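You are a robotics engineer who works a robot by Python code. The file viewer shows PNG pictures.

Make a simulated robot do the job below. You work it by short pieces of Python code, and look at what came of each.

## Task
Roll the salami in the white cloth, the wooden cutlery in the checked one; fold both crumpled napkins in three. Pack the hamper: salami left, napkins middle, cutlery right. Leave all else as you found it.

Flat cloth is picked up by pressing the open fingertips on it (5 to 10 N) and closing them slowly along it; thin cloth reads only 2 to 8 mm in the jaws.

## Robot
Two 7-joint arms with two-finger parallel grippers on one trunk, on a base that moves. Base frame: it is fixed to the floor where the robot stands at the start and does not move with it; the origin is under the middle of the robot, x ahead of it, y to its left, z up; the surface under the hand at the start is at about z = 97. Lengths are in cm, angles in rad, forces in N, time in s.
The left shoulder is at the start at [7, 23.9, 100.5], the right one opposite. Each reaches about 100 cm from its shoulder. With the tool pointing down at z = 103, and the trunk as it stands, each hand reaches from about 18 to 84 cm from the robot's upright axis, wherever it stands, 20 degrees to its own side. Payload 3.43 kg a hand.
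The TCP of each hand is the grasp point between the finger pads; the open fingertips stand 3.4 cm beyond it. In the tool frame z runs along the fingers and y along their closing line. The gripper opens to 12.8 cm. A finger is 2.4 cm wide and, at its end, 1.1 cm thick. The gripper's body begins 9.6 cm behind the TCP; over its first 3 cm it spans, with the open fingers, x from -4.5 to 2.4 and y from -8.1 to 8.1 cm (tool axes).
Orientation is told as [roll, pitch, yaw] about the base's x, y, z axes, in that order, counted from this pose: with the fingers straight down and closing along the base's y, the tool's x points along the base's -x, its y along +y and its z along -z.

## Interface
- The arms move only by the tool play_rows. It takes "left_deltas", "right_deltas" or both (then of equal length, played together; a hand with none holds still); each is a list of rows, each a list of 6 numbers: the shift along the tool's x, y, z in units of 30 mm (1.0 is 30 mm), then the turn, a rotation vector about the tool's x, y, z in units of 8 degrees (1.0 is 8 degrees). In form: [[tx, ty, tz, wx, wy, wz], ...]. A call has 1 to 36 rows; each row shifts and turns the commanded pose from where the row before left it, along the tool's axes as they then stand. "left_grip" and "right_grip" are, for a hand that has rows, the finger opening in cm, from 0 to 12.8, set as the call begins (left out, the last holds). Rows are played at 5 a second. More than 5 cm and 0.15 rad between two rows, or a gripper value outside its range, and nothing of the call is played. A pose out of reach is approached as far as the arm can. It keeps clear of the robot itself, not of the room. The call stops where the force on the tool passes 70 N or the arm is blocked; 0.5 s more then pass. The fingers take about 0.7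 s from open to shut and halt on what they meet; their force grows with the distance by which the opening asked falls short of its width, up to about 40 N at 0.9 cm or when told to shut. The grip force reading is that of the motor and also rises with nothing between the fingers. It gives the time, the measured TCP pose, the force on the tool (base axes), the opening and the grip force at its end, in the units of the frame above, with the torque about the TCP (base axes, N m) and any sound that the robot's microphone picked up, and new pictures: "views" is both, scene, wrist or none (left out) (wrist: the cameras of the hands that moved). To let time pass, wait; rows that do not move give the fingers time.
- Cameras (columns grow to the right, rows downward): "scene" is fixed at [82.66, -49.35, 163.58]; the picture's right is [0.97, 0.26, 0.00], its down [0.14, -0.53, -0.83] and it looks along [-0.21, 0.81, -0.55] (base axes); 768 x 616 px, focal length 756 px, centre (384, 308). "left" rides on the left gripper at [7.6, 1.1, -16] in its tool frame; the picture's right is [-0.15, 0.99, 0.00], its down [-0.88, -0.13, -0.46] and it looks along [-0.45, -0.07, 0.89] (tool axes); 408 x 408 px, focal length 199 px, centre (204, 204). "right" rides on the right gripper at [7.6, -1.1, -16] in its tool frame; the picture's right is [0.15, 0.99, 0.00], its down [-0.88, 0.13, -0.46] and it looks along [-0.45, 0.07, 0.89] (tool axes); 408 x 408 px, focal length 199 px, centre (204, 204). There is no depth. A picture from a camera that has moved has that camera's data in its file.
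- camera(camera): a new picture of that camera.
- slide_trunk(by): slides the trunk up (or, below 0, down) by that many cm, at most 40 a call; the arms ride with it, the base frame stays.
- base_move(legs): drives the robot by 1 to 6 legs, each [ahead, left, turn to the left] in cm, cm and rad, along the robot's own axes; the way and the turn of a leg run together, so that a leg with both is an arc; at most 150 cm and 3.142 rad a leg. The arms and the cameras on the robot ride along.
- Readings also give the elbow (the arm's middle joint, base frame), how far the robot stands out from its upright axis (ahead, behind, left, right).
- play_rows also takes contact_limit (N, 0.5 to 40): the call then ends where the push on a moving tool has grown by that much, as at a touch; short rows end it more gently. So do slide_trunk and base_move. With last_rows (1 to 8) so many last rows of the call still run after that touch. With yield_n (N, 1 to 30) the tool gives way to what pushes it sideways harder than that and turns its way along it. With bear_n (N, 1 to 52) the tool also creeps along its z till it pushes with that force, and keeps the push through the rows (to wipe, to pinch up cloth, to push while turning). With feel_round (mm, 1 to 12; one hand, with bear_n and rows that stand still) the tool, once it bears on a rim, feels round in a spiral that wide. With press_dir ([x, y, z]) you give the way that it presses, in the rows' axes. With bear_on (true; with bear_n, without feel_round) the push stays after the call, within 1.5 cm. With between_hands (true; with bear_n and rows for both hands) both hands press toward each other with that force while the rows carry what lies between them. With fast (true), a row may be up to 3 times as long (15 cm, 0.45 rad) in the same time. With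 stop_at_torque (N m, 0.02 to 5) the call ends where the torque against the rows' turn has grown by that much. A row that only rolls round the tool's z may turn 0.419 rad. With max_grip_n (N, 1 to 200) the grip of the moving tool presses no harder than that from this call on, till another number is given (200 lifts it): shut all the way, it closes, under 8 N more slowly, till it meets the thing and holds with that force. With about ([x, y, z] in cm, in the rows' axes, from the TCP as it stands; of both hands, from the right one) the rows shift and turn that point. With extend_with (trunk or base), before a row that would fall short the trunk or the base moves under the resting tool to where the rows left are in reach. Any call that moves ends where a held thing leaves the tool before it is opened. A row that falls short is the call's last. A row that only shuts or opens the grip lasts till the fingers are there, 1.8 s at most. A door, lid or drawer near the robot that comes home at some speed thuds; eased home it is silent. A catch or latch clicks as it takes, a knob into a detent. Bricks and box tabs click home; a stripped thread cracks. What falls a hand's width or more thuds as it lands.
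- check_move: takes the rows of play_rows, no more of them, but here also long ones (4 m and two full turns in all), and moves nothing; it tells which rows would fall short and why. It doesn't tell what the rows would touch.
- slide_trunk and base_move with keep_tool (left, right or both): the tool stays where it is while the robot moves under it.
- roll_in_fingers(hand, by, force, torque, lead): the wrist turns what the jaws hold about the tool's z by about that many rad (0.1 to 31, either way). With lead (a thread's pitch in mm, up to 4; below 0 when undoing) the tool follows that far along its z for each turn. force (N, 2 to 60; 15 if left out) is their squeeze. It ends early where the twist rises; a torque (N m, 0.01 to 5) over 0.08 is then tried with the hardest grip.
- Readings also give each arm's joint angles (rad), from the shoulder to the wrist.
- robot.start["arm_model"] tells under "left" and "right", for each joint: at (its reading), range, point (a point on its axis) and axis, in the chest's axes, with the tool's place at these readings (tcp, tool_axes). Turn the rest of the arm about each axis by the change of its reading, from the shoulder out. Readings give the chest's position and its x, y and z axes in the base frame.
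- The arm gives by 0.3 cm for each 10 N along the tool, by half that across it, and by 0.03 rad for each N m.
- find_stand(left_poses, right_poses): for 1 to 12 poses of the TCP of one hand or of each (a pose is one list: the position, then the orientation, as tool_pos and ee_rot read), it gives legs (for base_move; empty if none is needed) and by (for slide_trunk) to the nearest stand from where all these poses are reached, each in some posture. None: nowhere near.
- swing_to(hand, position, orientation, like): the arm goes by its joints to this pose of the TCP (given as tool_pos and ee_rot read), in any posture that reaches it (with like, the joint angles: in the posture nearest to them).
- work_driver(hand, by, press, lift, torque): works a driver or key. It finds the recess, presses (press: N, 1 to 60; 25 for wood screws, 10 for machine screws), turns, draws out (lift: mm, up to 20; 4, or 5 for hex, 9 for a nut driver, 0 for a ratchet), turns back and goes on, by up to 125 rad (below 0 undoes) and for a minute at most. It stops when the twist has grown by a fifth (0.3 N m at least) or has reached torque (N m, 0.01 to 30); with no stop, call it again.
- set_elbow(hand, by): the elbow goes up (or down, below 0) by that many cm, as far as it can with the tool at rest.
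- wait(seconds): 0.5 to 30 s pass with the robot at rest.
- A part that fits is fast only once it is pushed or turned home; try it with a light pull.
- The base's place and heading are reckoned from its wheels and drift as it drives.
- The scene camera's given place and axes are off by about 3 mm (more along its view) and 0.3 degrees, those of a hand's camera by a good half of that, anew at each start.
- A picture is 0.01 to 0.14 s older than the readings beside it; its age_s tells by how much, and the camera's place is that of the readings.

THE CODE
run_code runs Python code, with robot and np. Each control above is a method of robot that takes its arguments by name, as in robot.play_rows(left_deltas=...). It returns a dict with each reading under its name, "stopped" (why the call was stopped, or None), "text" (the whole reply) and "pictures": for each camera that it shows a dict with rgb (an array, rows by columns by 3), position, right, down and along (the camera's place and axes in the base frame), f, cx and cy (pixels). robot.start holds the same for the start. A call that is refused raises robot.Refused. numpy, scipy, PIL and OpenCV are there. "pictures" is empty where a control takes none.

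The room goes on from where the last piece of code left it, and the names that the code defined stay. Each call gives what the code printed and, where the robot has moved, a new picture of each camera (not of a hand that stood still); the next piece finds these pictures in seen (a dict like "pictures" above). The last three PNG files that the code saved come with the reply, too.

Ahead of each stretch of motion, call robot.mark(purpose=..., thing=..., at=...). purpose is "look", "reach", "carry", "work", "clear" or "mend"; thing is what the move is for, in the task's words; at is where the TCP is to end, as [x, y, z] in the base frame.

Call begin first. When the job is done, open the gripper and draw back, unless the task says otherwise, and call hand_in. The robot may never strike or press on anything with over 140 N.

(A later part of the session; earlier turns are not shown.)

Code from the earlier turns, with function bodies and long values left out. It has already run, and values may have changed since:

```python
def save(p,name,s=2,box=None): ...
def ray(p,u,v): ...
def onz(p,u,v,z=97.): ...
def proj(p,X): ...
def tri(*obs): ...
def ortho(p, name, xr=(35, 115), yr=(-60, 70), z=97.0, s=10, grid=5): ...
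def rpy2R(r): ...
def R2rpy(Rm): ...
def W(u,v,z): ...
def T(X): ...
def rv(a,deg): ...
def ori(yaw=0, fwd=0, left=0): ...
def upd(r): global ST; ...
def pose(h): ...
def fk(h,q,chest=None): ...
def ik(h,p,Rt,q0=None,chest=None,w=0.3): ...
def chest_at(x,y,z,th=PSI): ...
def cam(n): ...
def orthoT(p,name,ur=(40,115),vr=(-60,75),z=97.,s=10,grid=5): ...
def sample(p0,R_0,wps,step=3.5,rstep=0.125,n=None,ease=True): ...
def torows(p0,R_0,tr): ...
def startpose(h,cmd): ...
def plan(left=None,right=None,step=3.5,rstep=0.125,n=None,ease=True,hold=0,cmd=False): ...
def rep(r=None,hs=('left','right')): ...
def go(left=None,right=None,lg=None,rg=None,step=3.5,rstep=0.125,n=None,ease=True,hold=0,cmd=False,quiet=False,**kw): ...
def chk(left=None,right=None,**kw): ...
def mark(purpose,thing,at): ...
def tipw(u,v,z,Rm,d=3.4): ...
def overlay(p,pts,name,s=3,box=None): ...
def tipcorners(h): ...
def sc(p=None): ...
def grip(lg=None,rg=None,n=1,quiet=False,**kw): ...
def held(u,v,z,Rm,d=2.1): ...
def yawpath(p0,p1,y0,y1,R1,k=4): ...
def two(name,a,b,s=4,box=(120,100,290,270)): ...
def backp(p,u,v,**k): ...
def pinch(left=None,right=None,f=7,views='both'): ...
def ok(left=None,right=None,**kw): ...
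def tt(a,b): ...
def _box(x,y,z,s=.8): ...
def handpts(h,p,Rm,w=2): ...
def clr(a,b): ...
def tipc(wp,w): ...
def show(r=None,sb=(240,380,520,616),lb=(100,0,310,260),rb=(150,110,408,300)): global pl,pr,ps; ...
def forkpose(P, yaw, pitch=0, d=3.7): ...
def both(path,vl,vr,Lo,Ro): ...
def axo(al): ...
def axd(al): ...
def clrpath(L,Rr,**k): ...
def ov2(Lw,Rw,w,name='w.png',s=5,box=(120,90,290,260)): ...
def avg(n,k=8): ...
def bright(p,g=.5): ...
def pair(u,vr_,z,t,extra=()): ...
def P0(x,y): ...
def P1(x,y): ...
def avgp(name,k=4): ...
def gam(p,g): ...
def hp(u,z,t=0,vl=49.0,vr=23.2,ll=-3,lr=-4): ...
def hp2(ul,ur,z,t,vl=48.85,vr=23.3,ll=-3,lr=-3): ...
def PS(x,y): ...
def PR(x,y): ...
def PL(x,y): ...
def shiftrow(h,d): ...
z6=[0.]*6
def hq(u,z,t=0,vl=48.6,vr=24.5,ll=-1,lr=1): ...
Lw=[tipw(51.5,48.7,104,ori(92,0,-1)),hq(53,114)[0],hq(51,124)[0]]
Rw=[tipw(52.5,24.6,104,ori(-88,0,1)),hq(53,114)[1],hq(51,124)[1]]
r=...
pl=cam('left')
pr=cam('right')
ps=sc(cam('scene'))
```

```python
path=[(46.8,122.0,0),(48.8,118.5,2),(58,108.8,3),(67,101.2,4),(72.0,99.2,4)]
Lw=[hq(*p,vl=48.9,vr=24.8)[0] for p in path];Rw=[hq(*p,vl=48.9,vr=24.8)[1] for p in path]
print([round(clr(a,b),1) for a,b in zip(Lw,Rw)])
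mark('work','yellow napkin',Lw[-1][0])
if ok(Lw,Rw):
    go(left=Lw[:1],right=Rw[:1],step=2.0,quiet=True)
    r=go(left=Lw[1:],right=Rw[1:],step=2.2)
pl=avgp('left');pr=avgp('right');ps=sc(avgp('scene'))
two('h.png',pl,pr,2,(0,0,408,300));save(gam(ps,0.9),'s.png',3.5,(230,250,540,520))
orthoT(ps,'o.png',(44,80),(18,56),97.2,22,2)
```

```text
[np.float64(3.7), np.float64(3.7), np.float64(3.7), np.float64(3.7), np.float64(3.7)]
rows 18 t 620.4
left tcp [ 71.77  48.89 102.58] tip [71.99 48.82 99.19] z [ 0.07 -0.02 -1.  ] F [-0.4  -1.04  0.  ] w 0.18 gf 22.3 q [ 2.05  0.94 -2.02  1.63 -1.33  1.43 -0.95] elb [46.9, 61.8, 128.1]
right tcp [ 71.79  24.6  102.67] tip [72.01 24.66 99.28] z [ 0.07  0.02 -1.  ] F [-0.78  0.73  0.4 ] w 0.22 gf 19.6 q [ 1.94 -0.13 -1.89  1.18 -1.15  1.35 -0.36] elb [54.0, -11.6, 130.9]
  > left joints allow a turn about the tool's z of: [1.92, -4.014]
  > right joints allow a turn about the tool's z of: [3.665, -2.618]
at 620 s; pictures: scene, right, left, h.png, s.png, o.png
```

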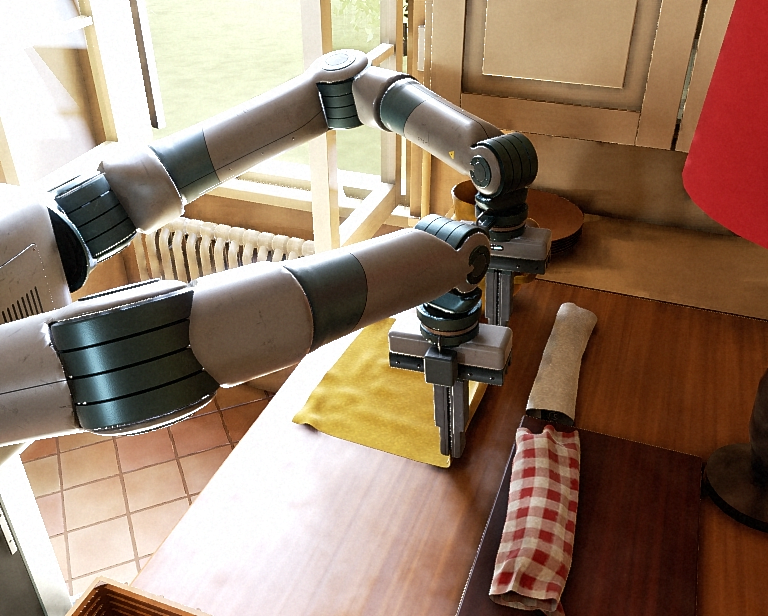

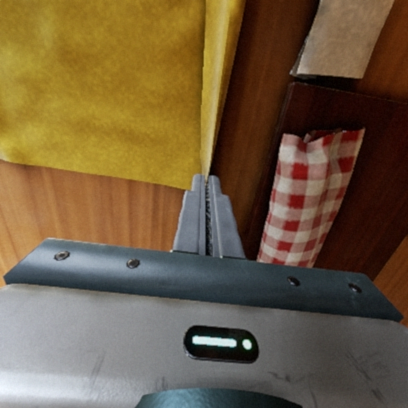

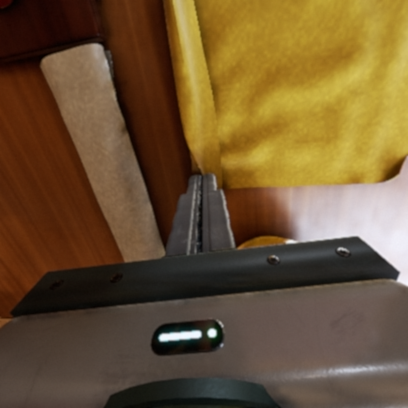

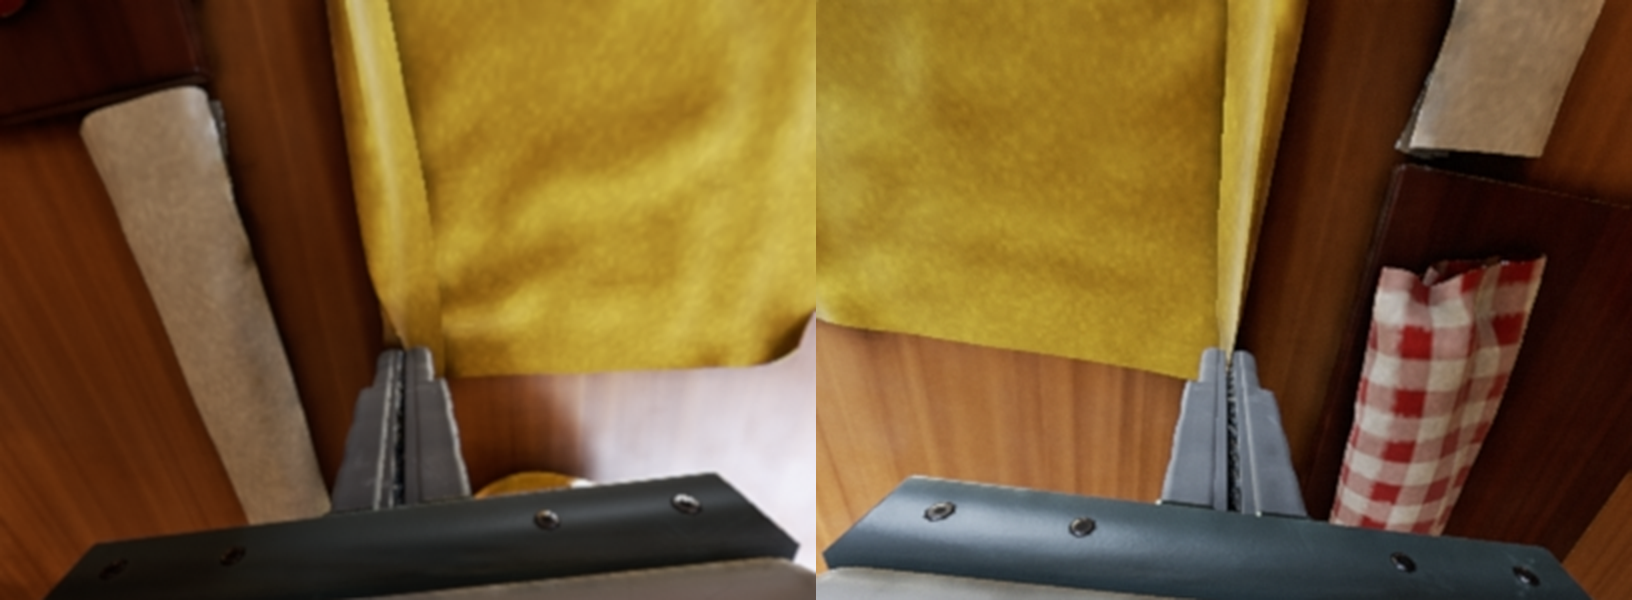

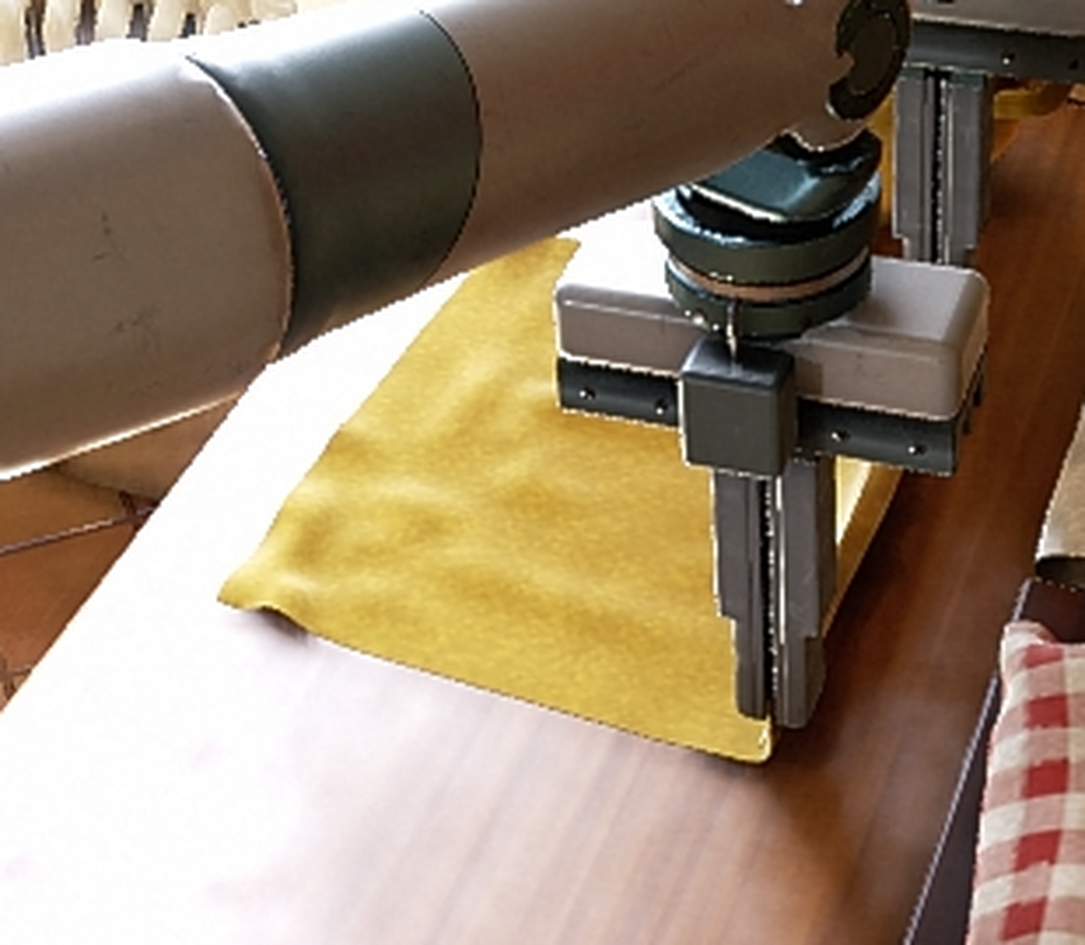

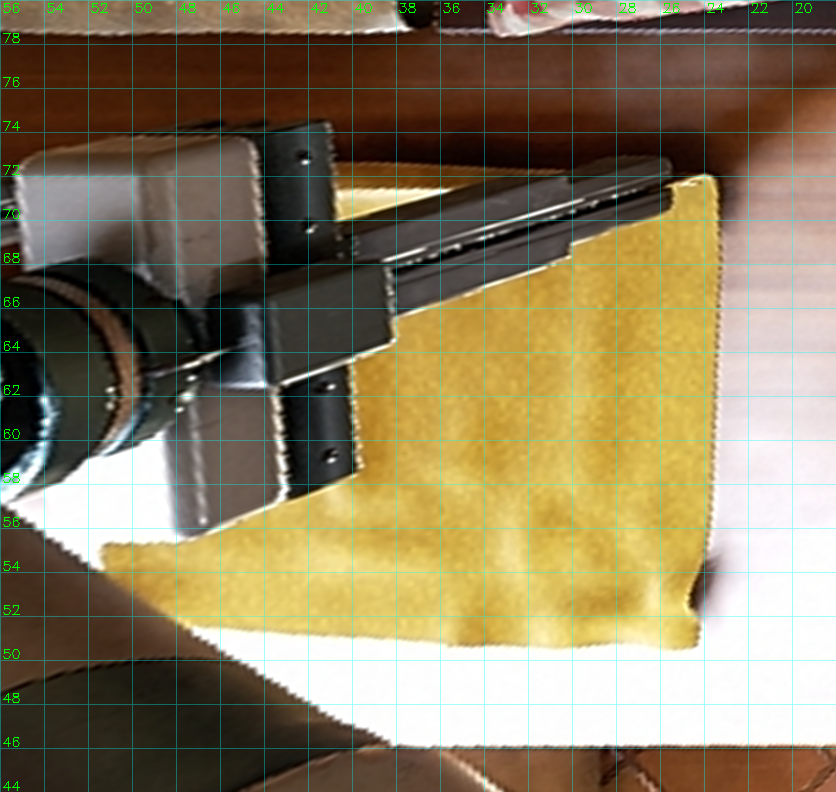

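```python
def hq2(ul,ur,z,vl=49.2,vr=25.0,t=0): return tipw(ul,vl,z,ori(87,t,-1)),tipw(ur,vr,z,ori(-93,t,1))
path=[(70.5,70.0,101.3),(67.3,66.3,102.0),(64.5,63.0,100.9),(63.4,61.8,99.5),(64.0,62.5,97.9)]
Lw=[hq2(*p)[0] for p in path];Rw=[hq2(*p)[1] for p in path]
print([round(clr(a,b),1) for a,b in zip(Lw,Rw)])
mark('work','yellow napkin',Lw[-1][0])
if ok(Lw,Rw):
    r=go(left=Lw,right=Rw,step=1.4)
pl=avgp('left');pr=avgp('right');ps=sc(avgp('scene'))
two('h.png',pl,pr,3,(60,0,350,260));save(gam(ps,0.9),'s.png',3.5,(230,250,540,520))
orthoT(ps,'o.png',(44,80),(18,56),97.5,22,2)
```

```text
[np.float64(3.8), np.float64(3.8), np.float64(3.9), np.float64(3.9), np.float64(3.9)]
rows 12 t 623.2
left tcp [ 63.97  49.3  101.31] tip [63.99 49.25 97.91] z [ 0.01 -0.02 -1.  ] F [ 0.05 -1.5   0.3 ] w 0.18 gf 22.2 q [ 2.09  1.07 -2.04  1.86 -1.34  1.48 -0.89] elb [42.9, 65.5, 126.9]
right tcp [ 62.46  24.97 101.25] tip [62.47 25.04 97.85] z [ 0.    0.02 -1.  ] F [-0.5   1.96  0.6 ] w 0.22 gf 19.9 q [ 1.99 -0.09 -1.89  1.48 -1.11  1.26 -0.08] elb [53.3, -13.1, 133.2]
  > left joints allow a turn about the tool's z of: [2.094, -4.014]
  > right joints allow a turn about the tool's z of: [2.793, -2.967]
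at 623 s; pictures: scene, right, left, h.png, s.png, o.png
```

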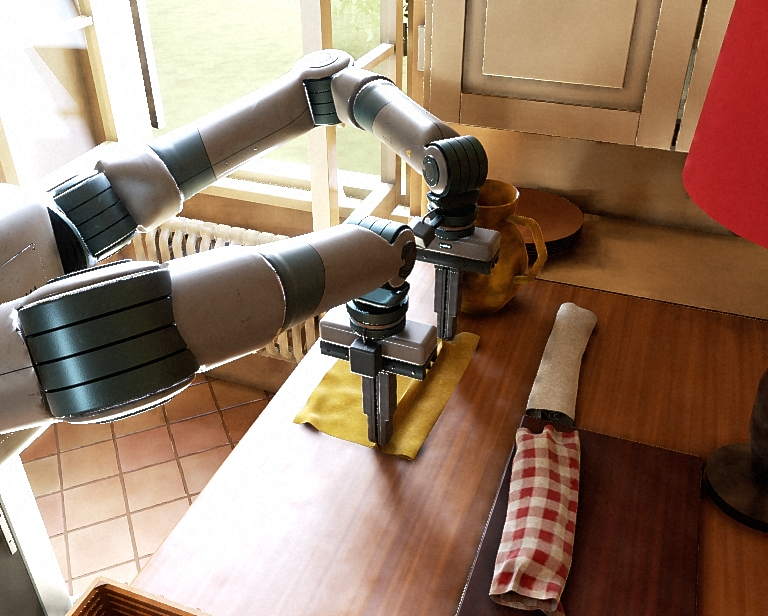

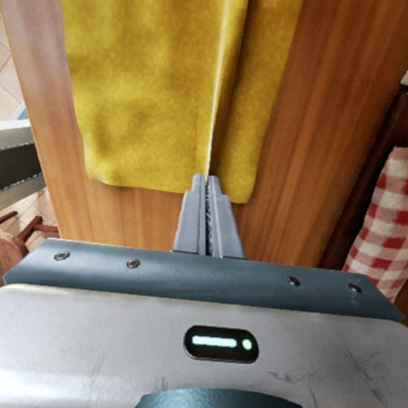

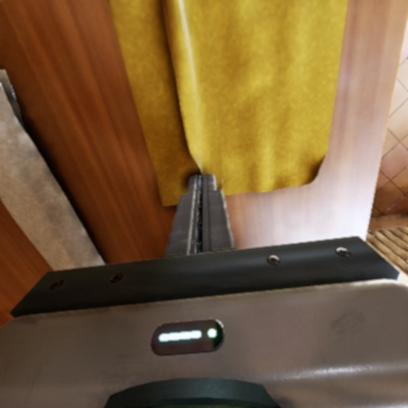

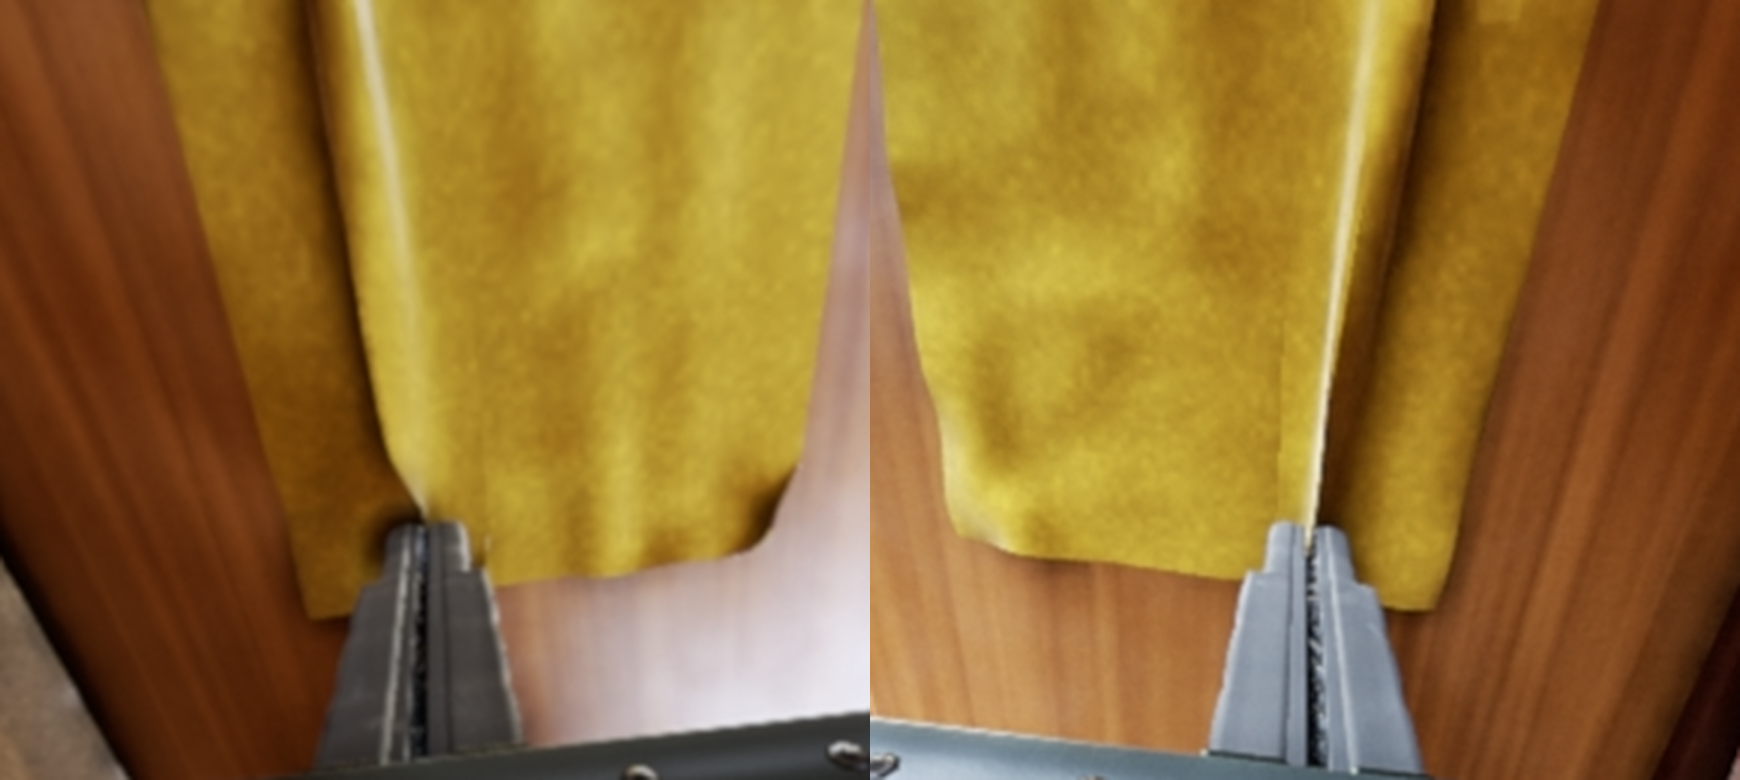

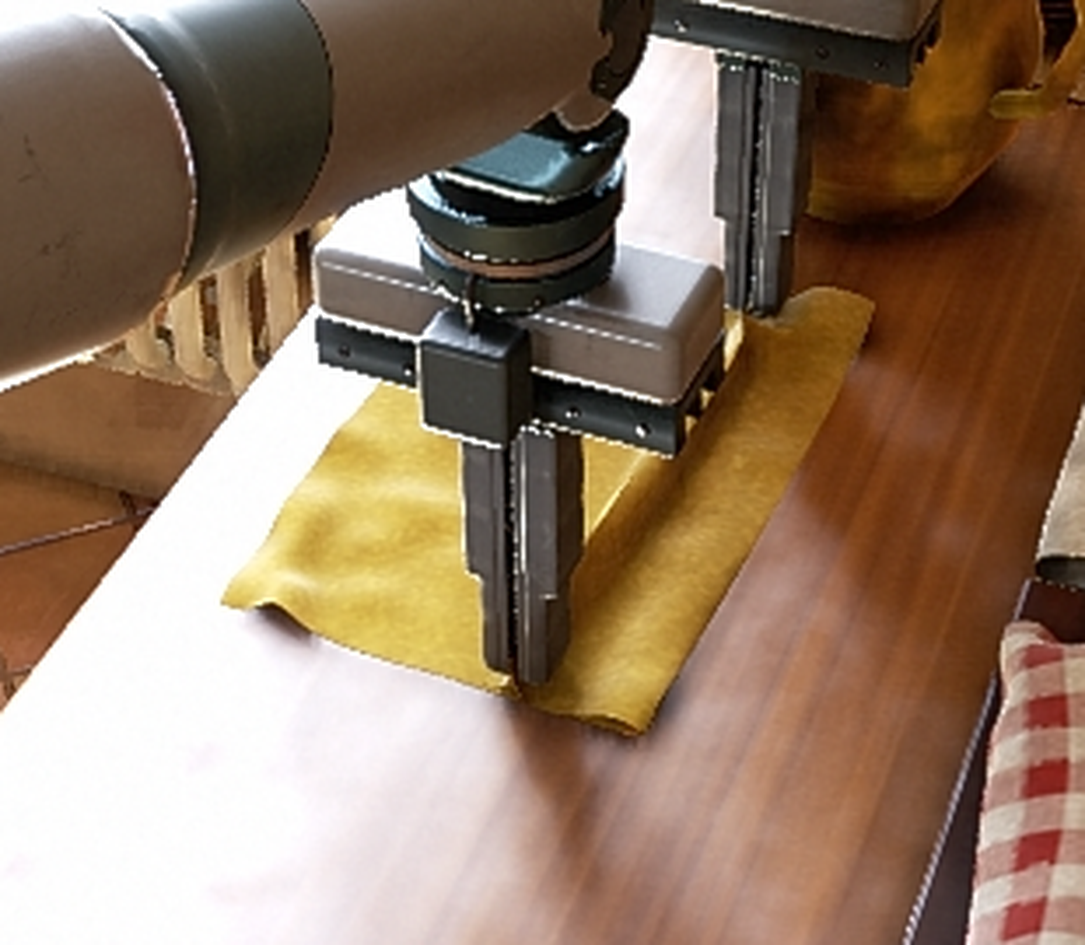

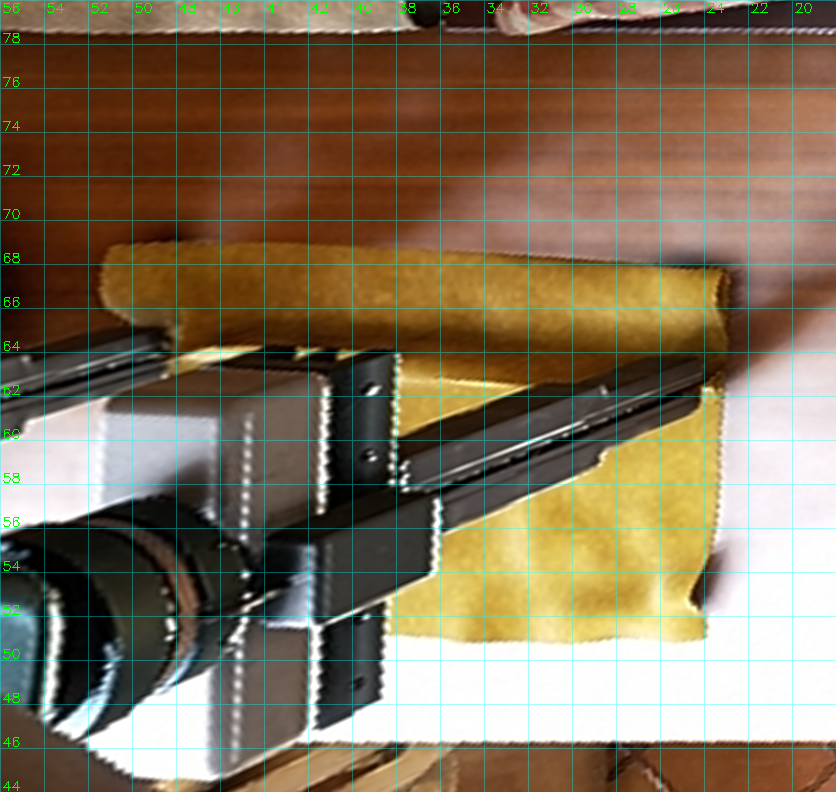

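```python
a,b=hq2(64.0,62.5,97.35)
r=go(left=[a],right=[b],n=2,contact_limit=5,quiet=True)
r=upd(robot.play_rows(left_deltas=[z6]*2,right_deltas=[z6]*2,bear_n=5));rep(None,['left','right'])
r=grip(lg=3.2,rg=3.2,n=3,bear_n=5)
pl=cam('left');pr=cam('right');two('h0.png',pl,pr,3,(60,0,350,260))
mark('reach','yellow napkin fold',hq2(68.5,67.3,101)[0][0])
Lw=[hq2(64.2,62.7,100.3)[0],hq2(68.3,67.0,101.5,vl=49.3,vr=24.8)[0]];Rw=[hq2(64.2,62.7,100.3)[1],hq2(68.3,67.0,101.5,vl=49.3,vr=24.8)[1]]
r=go(left=Lw,right=Rw,step=1.8)
pl=avgp('left');pr=avgp('right');ps=sc(avgp('scene'))
two('h.png',pl,pr,3,(60,0,350,260));save(gam(ps,0.9),'s.png',3.5,(230,250,540,520))
```

```text
left tcp [ 64.04  49.29 100.65] tip [64.03 49.21 97.25] z [-0.   -0.02 -1.  ] F [-0.83 -0.79  0.5 ] w 0.18 gf 21.5 q [ 2.1   1.06 -2.08  1.85 -1.32  1.46 -0.9 ] elb [43.0, 65.3, 127.2]
right tcp [ 62.52  24.96 100.63] tip [62.54 25.03 97.23] z [ 0.01  0.02 -1.  ] F [-1.08  0.8   2.9 ] w 0.22 gf 19.6 q [ 1.98 -0.09 -1.89  1.48 -1.11  1.25 -0.08] elb [53.4, -13.1, 132.8]
left tcp [ 64.05  49.29 100.62] tip [64.04 49.21 97.22] z [-0.   -0.02 -1.  ] F [-0.33  0.27  4.4 ] w 3.16 gf 0.2 q [ 2.1   1.06 -2.08  1.85 -1.33  1.46 -0.91] elb [43.0, 65.3, 127.2]
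right tcp [ 62.53  24.89 100.62] tip [62.52 24.94 97.22] z [-0.    0.02 -1.  ] F [-0.11  0.09  4.9 ] w 3.2 gf 0.0 q [ 1.98 -0.09 -1.89  1.47 -1.11  1.26 -0.09] elb [53.5, -13.0, 132.6]
  > left_mean force: [-0.51, -0.24, 3.41]
  > right_mean force: [-0.03, 0.47, 3.9]
  > left joints allow a turn about the tool's z of: [2.094, -4.014]
  > right joints allow a turn about the tool's z of: [2.967, -2.967]
rows 6 t 627.8
left tcp [ 68.28  49.26 104.69] tip [ 68.28  49.22 101.29] z [-0.   -0.01 -1.  ] F [ 1.15 -0.49 -0.5 ] w 3.18 gf 0.1 q [ 2.11  0.97 -2.04  1.69 -1.27  1.52 -0.98] elb [45.4, 62.7, 129.2]
right tcp [ 66.97  24.85 104.79] tip [ 66.99  24.91 101.39] z [ 0.    0.02 -1.  ] F [-0.54  0.35  1.  ] w 3.22 gf 0.0 q [ 1.99 -0.1  -1.85  1.29 -1.08  1.38 -0.23] elb [53.3, -12.5, 133.1]
  > left joints allow a turn about the tool's z of: [1.92, -4.014]
  > right joints allow a turn about the tool's z of: [3.142, -2.793]
at 628 s; pictures: scene, right, left, h0.png, h.png, s.png
```

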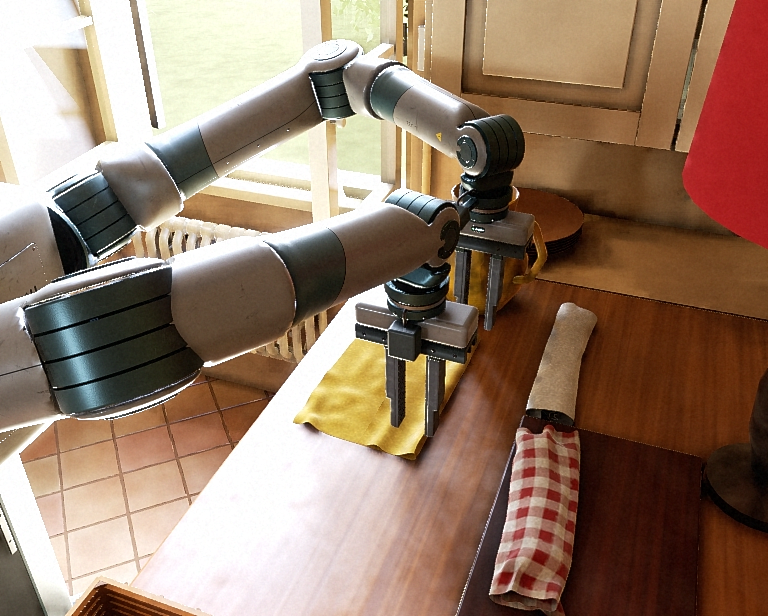

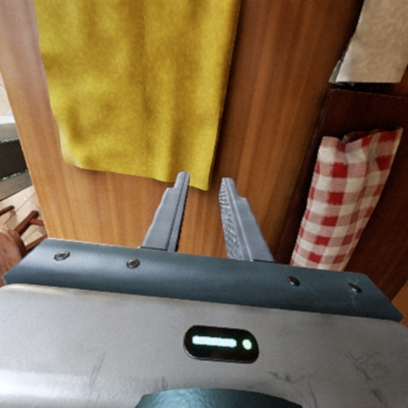

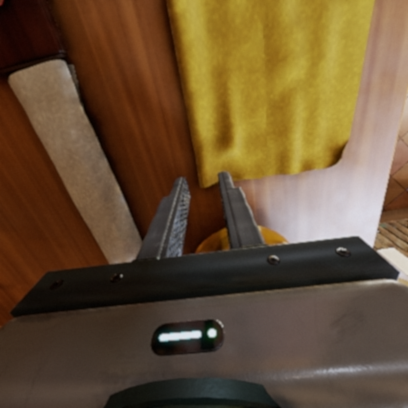

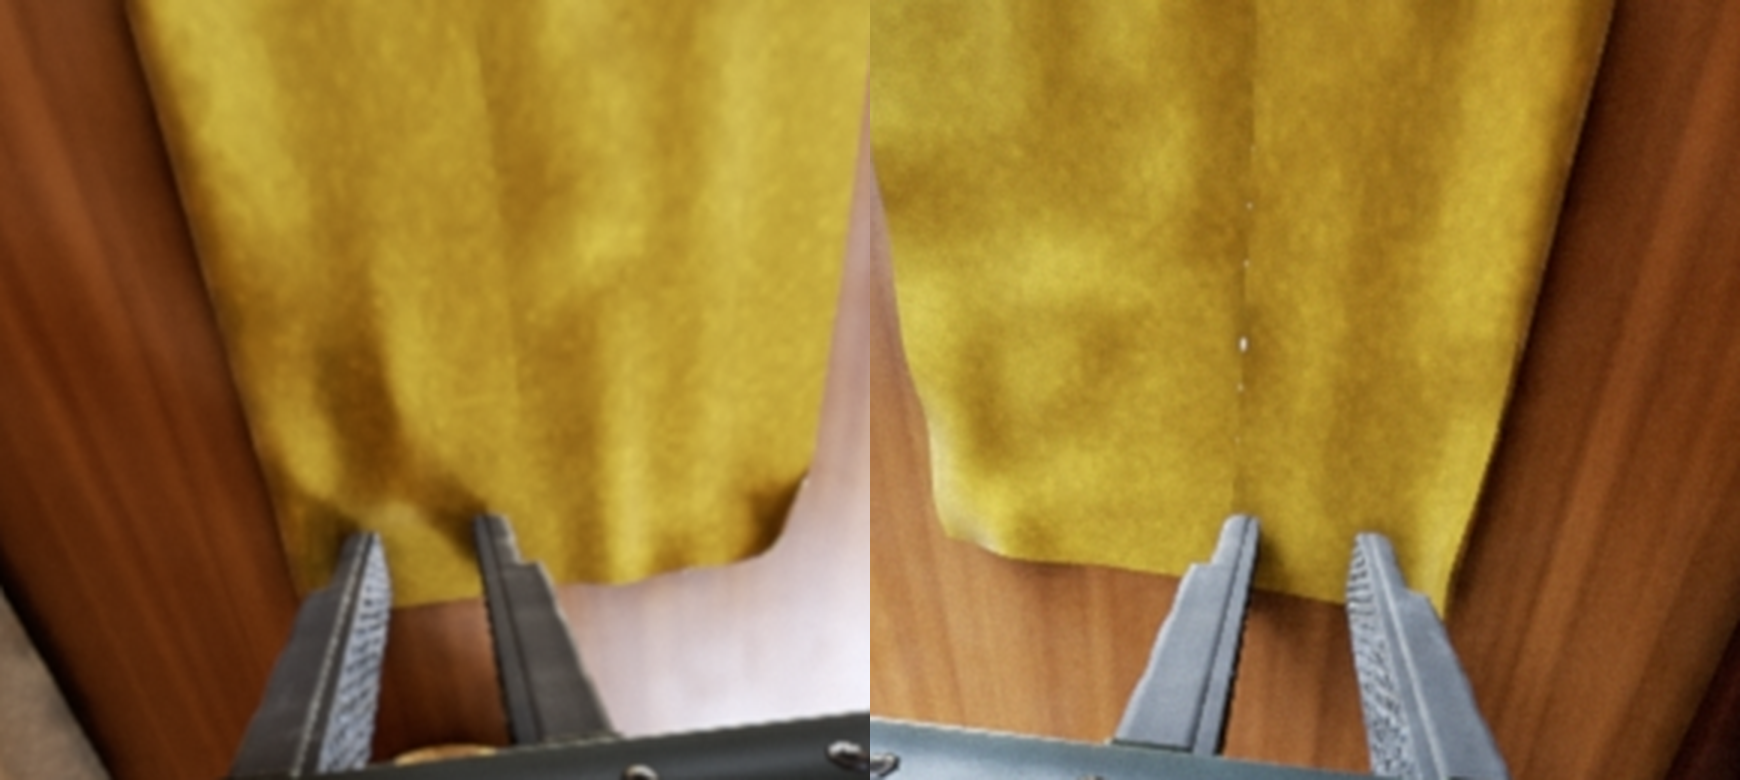

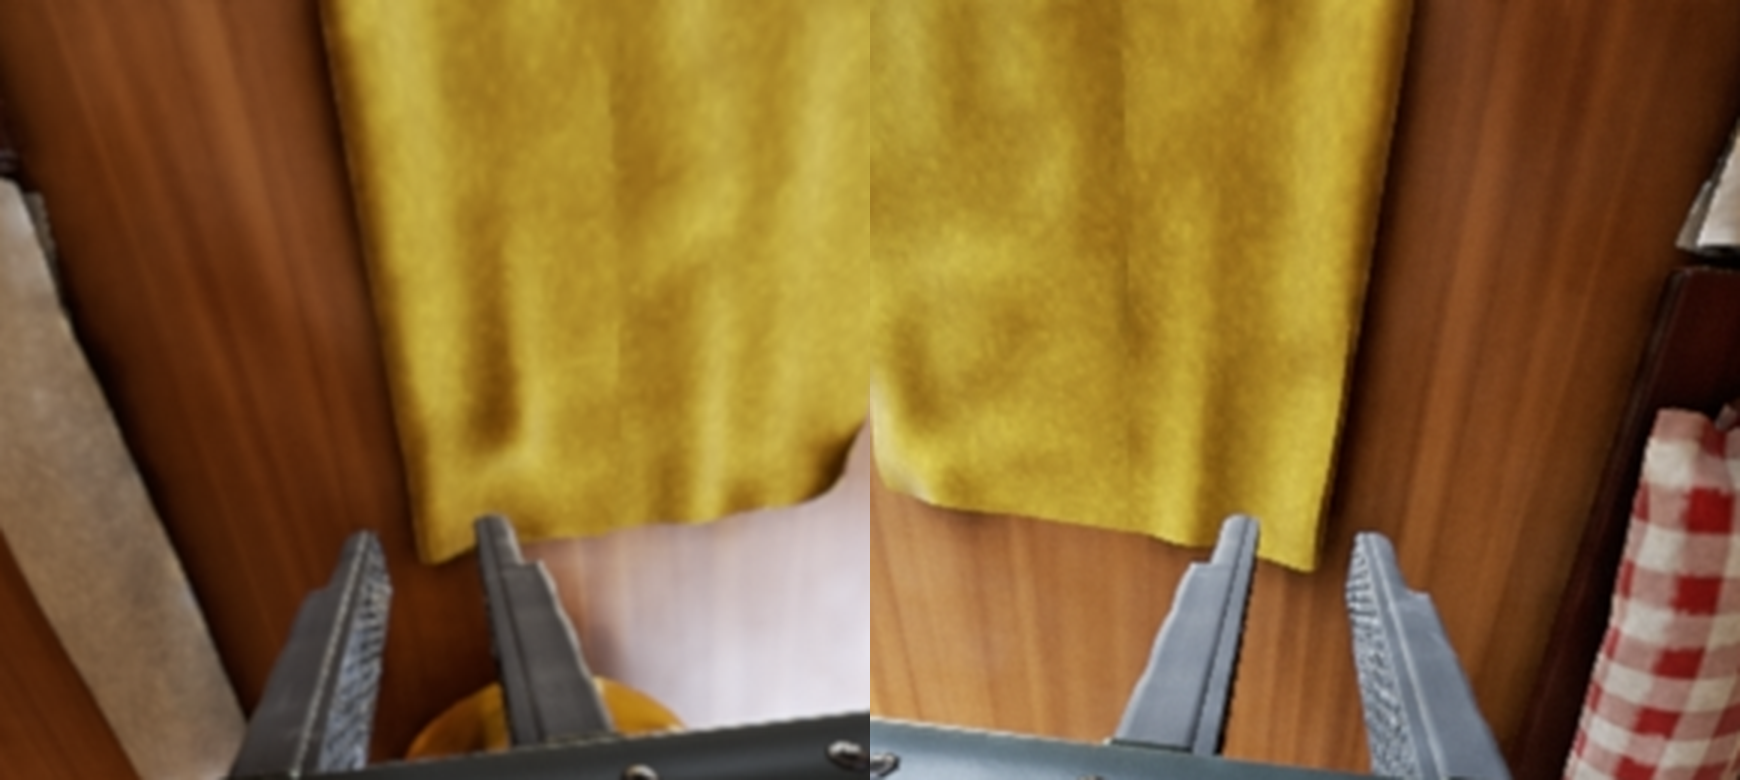

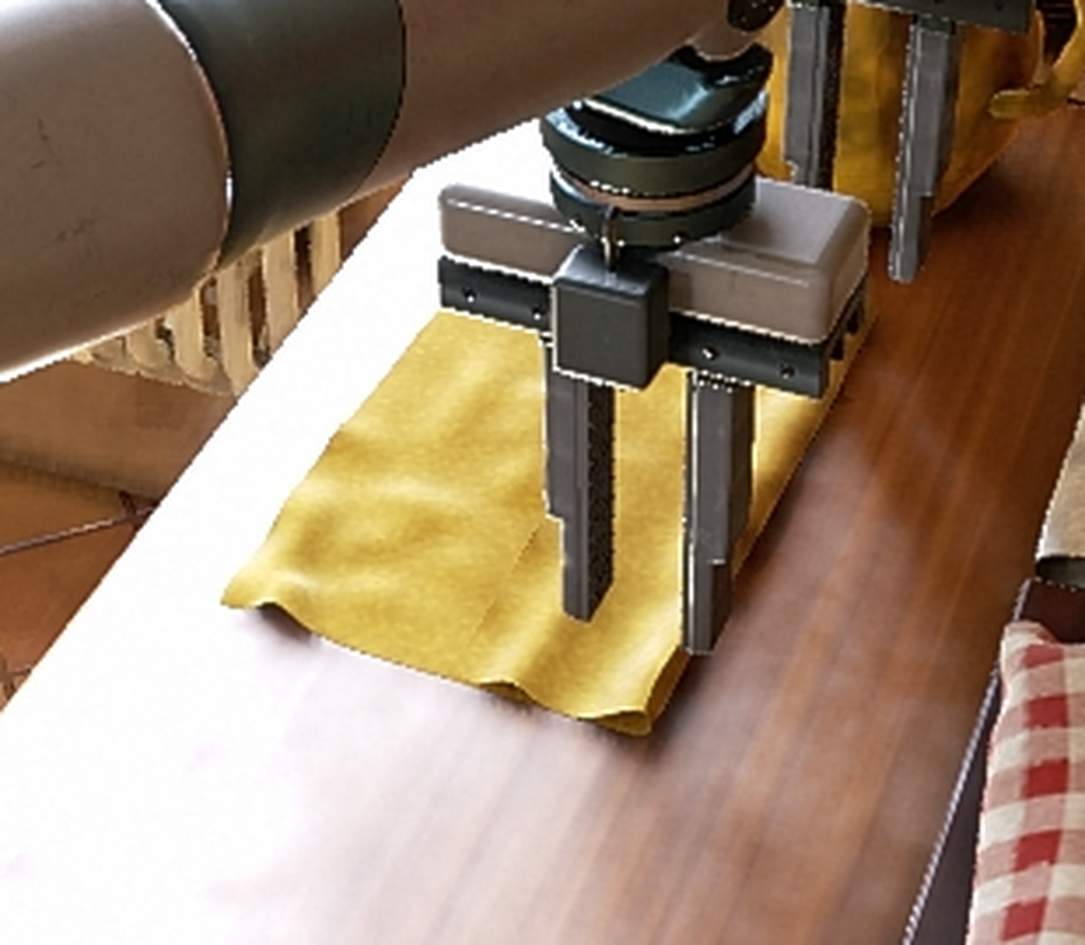

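```python
def HL(x,y,z): return backp(pl,60+x/3,y/3,z_=z).round(2)
def HR(x,y,z): return backp(pr,60+(x-870)/3,y/3,z_=z).round(2)
print('R free edge',HR(1128,500,97.35),HR(1125,100,97.35),'fold',HR(1315,568,97.9),HR(1352,330,97.7),HR(1412,10,97.7),'side',HR(1100,525,97.3))
print('L free edge',HL(620,500,97.35),HL(610,100,97.35),'fold',HL(425,562,97.9),HL(378,330,97.7),HL(322,10,97.7),'side',HL(620,530,97.3))
print('near edge',backp(ps,230+222/3.5,250+602/3.5,z_=97.2).round(2),backp(ps,230+330/3.5,250+440/3.5,z_=97.2).round(2),backp(ps,230+440/3.5,250+312/3.5,z_=97.2).round(2))
```

```text
R free edge [59.86 25.   97.35] [60.13 37.74 97.35] fold [67.65 23.03 97.9 ] [67.98 32.05 97.7 ] [68.57 40.56 97.7 ] side [58.67 23.82 97.3 ]
L free edge [60.72 49.92 97.35] [60.27 37.24 97.35] fold [68.85 50.78 97.9 ] [68.72 42.03 97.7 ] [68.33 33.64 97.7 ] side [60.78 51.21 97.3 ]
near edge [50.84 24.31 97.2 ] [50.61 34.49 97.2 ] [51.39 44.18 97.2 ]
at 628 s; pictures: none, as the robot has not moved
```

```python
a,b=hq2(68.85-1.0,67.7-1.0,97.3,vl=49.55,vr=24.6)
a=tipw(67.85,49.55,97.3,ori(88,0,0));b=tipw(66.7,24.6,97.3,ori(-92,0,0))
print(clr(a,b))
r=go(left=[a],right=[b],lg=2.6,rg=2.6,step=1.2,contact_limit=6,quiet=True)
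r=upd(robot.play_rows(left_deltas=[z6]*2,right_deltas=[z6]*2,bear_n=6));rep(None,['left','right'])
pl=cam('left');pr=cam('right');two('h0.png',pl,pr,6,(135,110,275,230))
r=grip(lg=0,rg=0,n=7,max_grip_n=7,bear_n=6)
pl=cam('left');pr=cam('right');two('h.png',pl,pr,3,(60,0,350,260))
```

```text
3.9846840120590152
left tcp [ 67.88  49.58 100.58] tip [67.88 49.57 97.18] z [-0. -0. -1.] F [-0.13  0.29  8.6 ] w 2.68 gf 0.1 q [ 2.05  0.99 -2.05  1.72 -1.33  1.46 -0.95] elb [45.5, 63.3, 127.4]
right tcp [ 66.66  24.53 100.61] tip [66.68 24.54 97.21] z [ 0.  0. -1.] F [-0.56  0.55  5.1 ] w 2.71 gf 0.0 q [ 1.94 -0.1  -1.89  1.33 -1.12  1.33 -0.21] elb [54.1, -12.5, 131.0]
left tcp [ 67.88  49.55 100.59] tip [67.9  49.55 97.19] z [ 0. -0. -1.] F [ 0.63 -0.24  5.5 ] w 0.22 gf 8.5 q [ 2.05  0.99 -2.05  1.73 -1.33  1.46 -0.94] elb [45.5, 63.3, 127.3]
right tcp [ 66.69  24.53 100.61] tip [66.69 24.53 97.21] z [-0.  0. -1.] F [0.05 0.51 6.3 ] w 0.22 gf 16.2 q [ 1.94 -0.11 -1.89  1.32 -1.12  1.33 -0.22] elb [54.1, -12.4, 130.9]
  > left_mean force: [0.28, -0.71, 6.04]
  > right_mean force: [0.64, 0.64, 5.9]
  > left joints allow a turn about the tool's z of: [2.094, -4.014]
  > right joints allow a turn about the tool's z of: [3.316, -2.793]
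at 634 s; pictures: scene, right, left, h0.png, h.png
```

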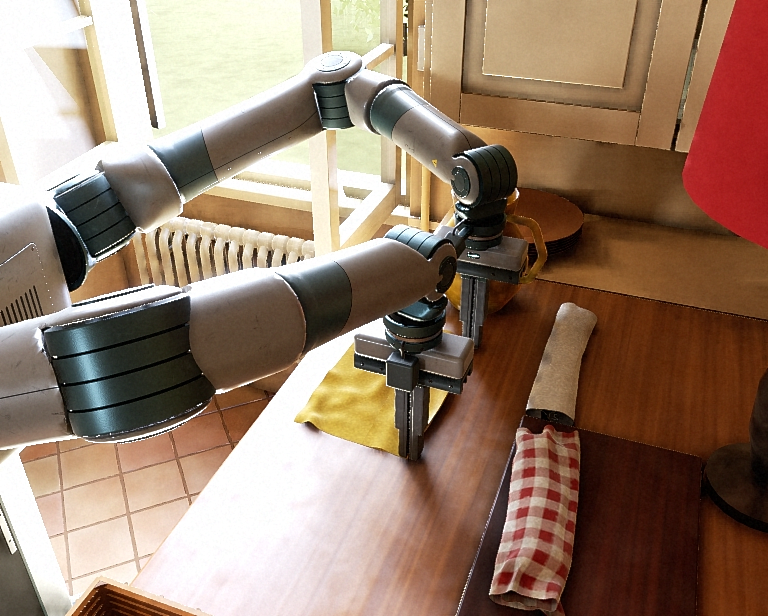

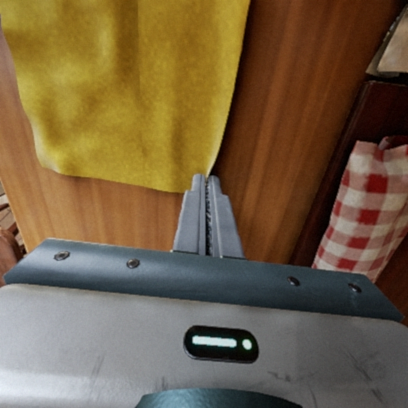

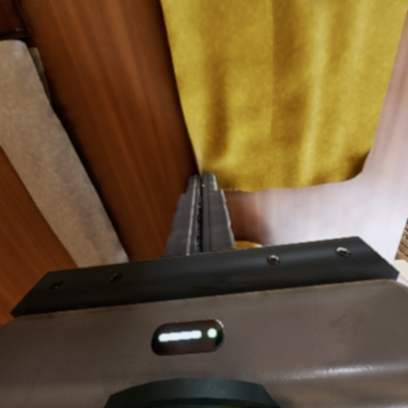

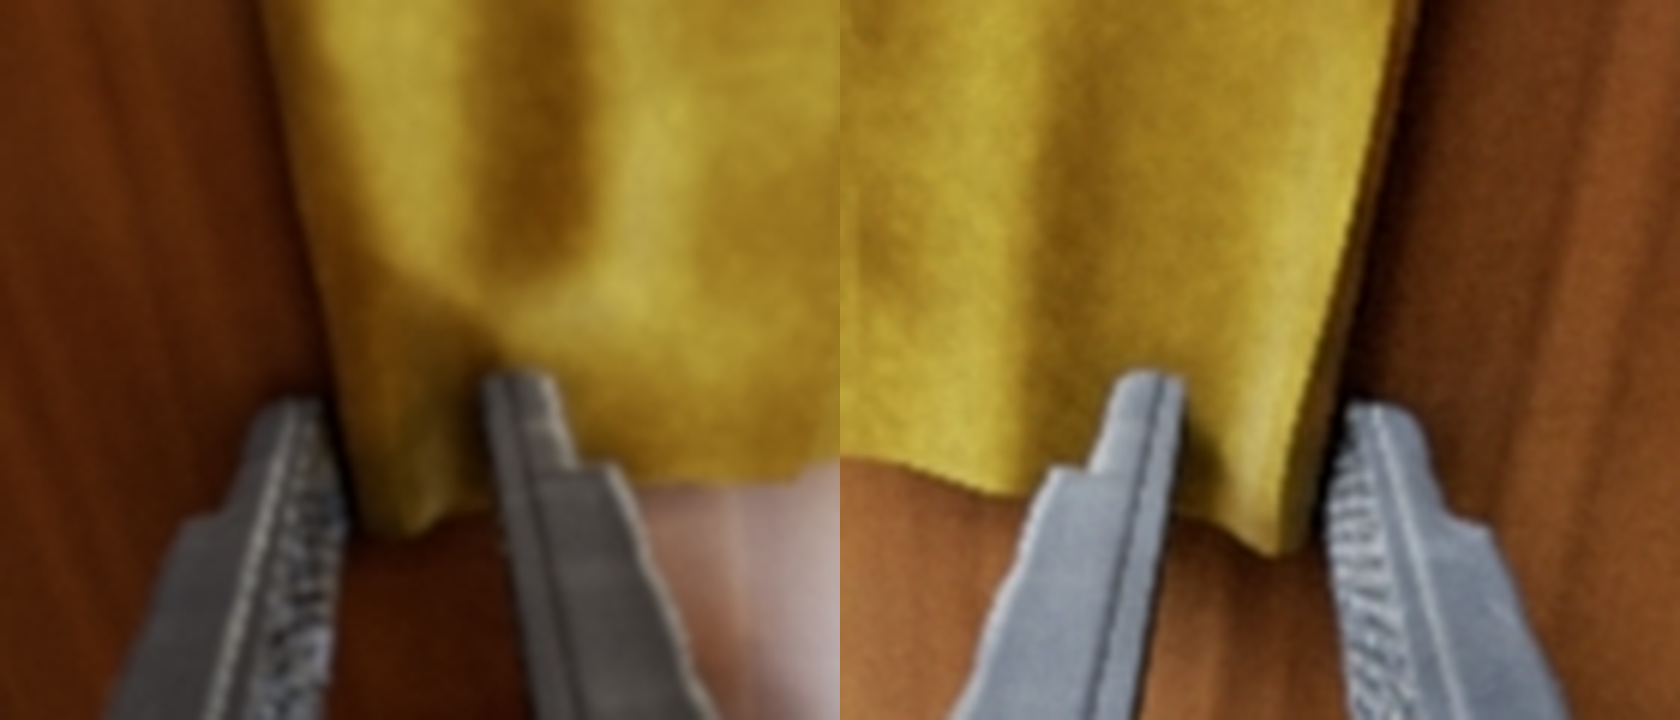

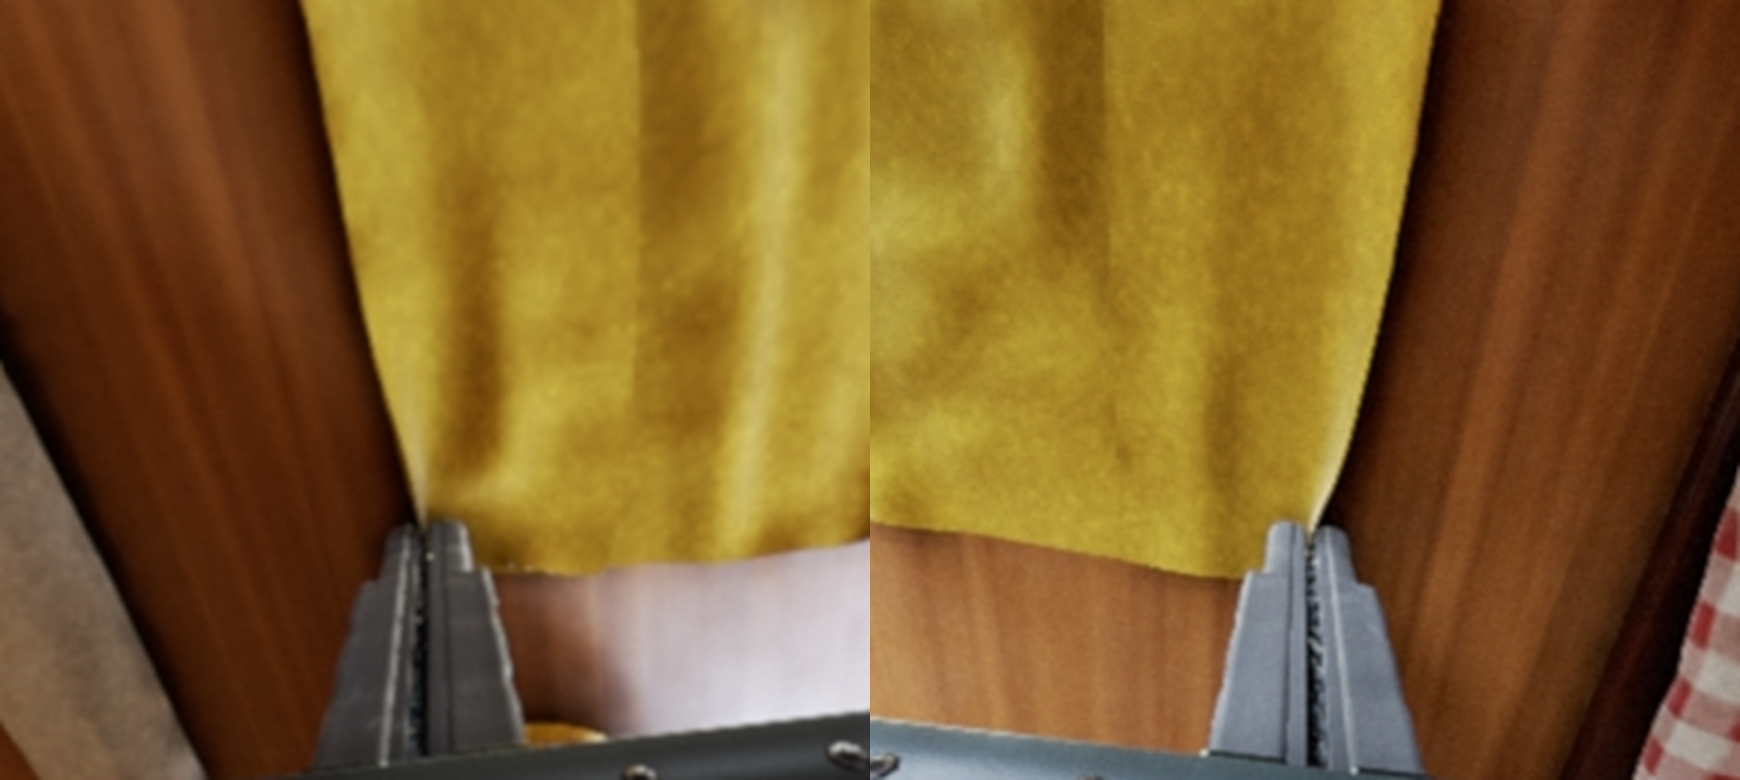

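```python
ps=sc(avgp('scene'))
def yel_edge(ps,rows):
    im=ps['rgb'].astype(float);m=(im[...,0]-im[...,2]>70)&(im[...,1]-im[...,2]>55)&(im[...,1]>0.72*im[...,0])
    out=[]
    for y in rows:
        xs=np.where(m[y,250:520])[0]
        if len(xs): out.append(backp(ps,250+xs[0]-0.0,y+0.5,z_=97.2).round(1)[:2])
    return out
print(yel_edge(ps,range(350,424,8)))
eR_,eL_=50.8,51.9
pR_,pL_=eR_+8.85,eL_+8.85
arc=[(6.0,2.8,2),(3.5,5.3,5),(0,6.2,8),(-3.2,5.2,11),(-5.6,3.0,14),(-6.7,1.1,15)]
Lw=[tipw(pL_+d,49.5+0.03*(7-d),97.3+h,ori(88,t,0)) for d,h,t in arc];Rw=[tipw(pR_+d,24.65+0.03*(7-d),97.3+h,ori(-92,t,0)) for d,h,t in arc]
mark('work','yellow napkin',Lw[-1][0])
if ok(Lw,Rw):
    r=go(left=Lw,right=Rw,lg=0,rg=0,max_grip_n=18,step=1.5)
pl=avgp('left');pr=avgp('right');ps=sc(avgp('scene'))
two('h.png',pl,pr,3,(60,0,350,260));save(gam(ps,0.9),'s.png',5,(260,290,460,470))
```

```text
[array([51.3, 41.1]), array([51.2, 39. ]), array([51.2, 37. ]), array([50.9, 34.9]), array([50.8, 33. ]), array([50.9, 31.1]), array([50.8, 29.3]), array([51.3, 27.7]), array([50.7, 25.8]), array([51.4, 24.4])]
rows 15 t 637.8
left tcp [ 53.12  50.   101.46] tip [53.99 50.   98.17] z [ 0.26 -0.   -0.97] F [-0.03  0.3   2.2 ] w 0.22 gf 15.3 q [ 2.21  1.4  -2.01  2.35 -1.57  1.48 -0.67] elb [31.8, 72.2, 121.8]
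right tcp [ 52.06  25.08 101.43] tip [52.94 25.08 98.15] z [ 0.26 -0.   -0.97] F [-0.87  0.62  1.6 ] w 0.22 gf 16.4 q [ 2.19 -0.16 -1.89  1.9  -1.33  1.11  0.41] elb [49.1, -9.7, 140.2]
  > left joints allow a turn about the tool's z of: [2.269, -3.665]
  > right joints allow a turn about the tool's z of: [2.094, -3.316]
at 638 s; pictures: scene, right, left, h.png, s.png
```

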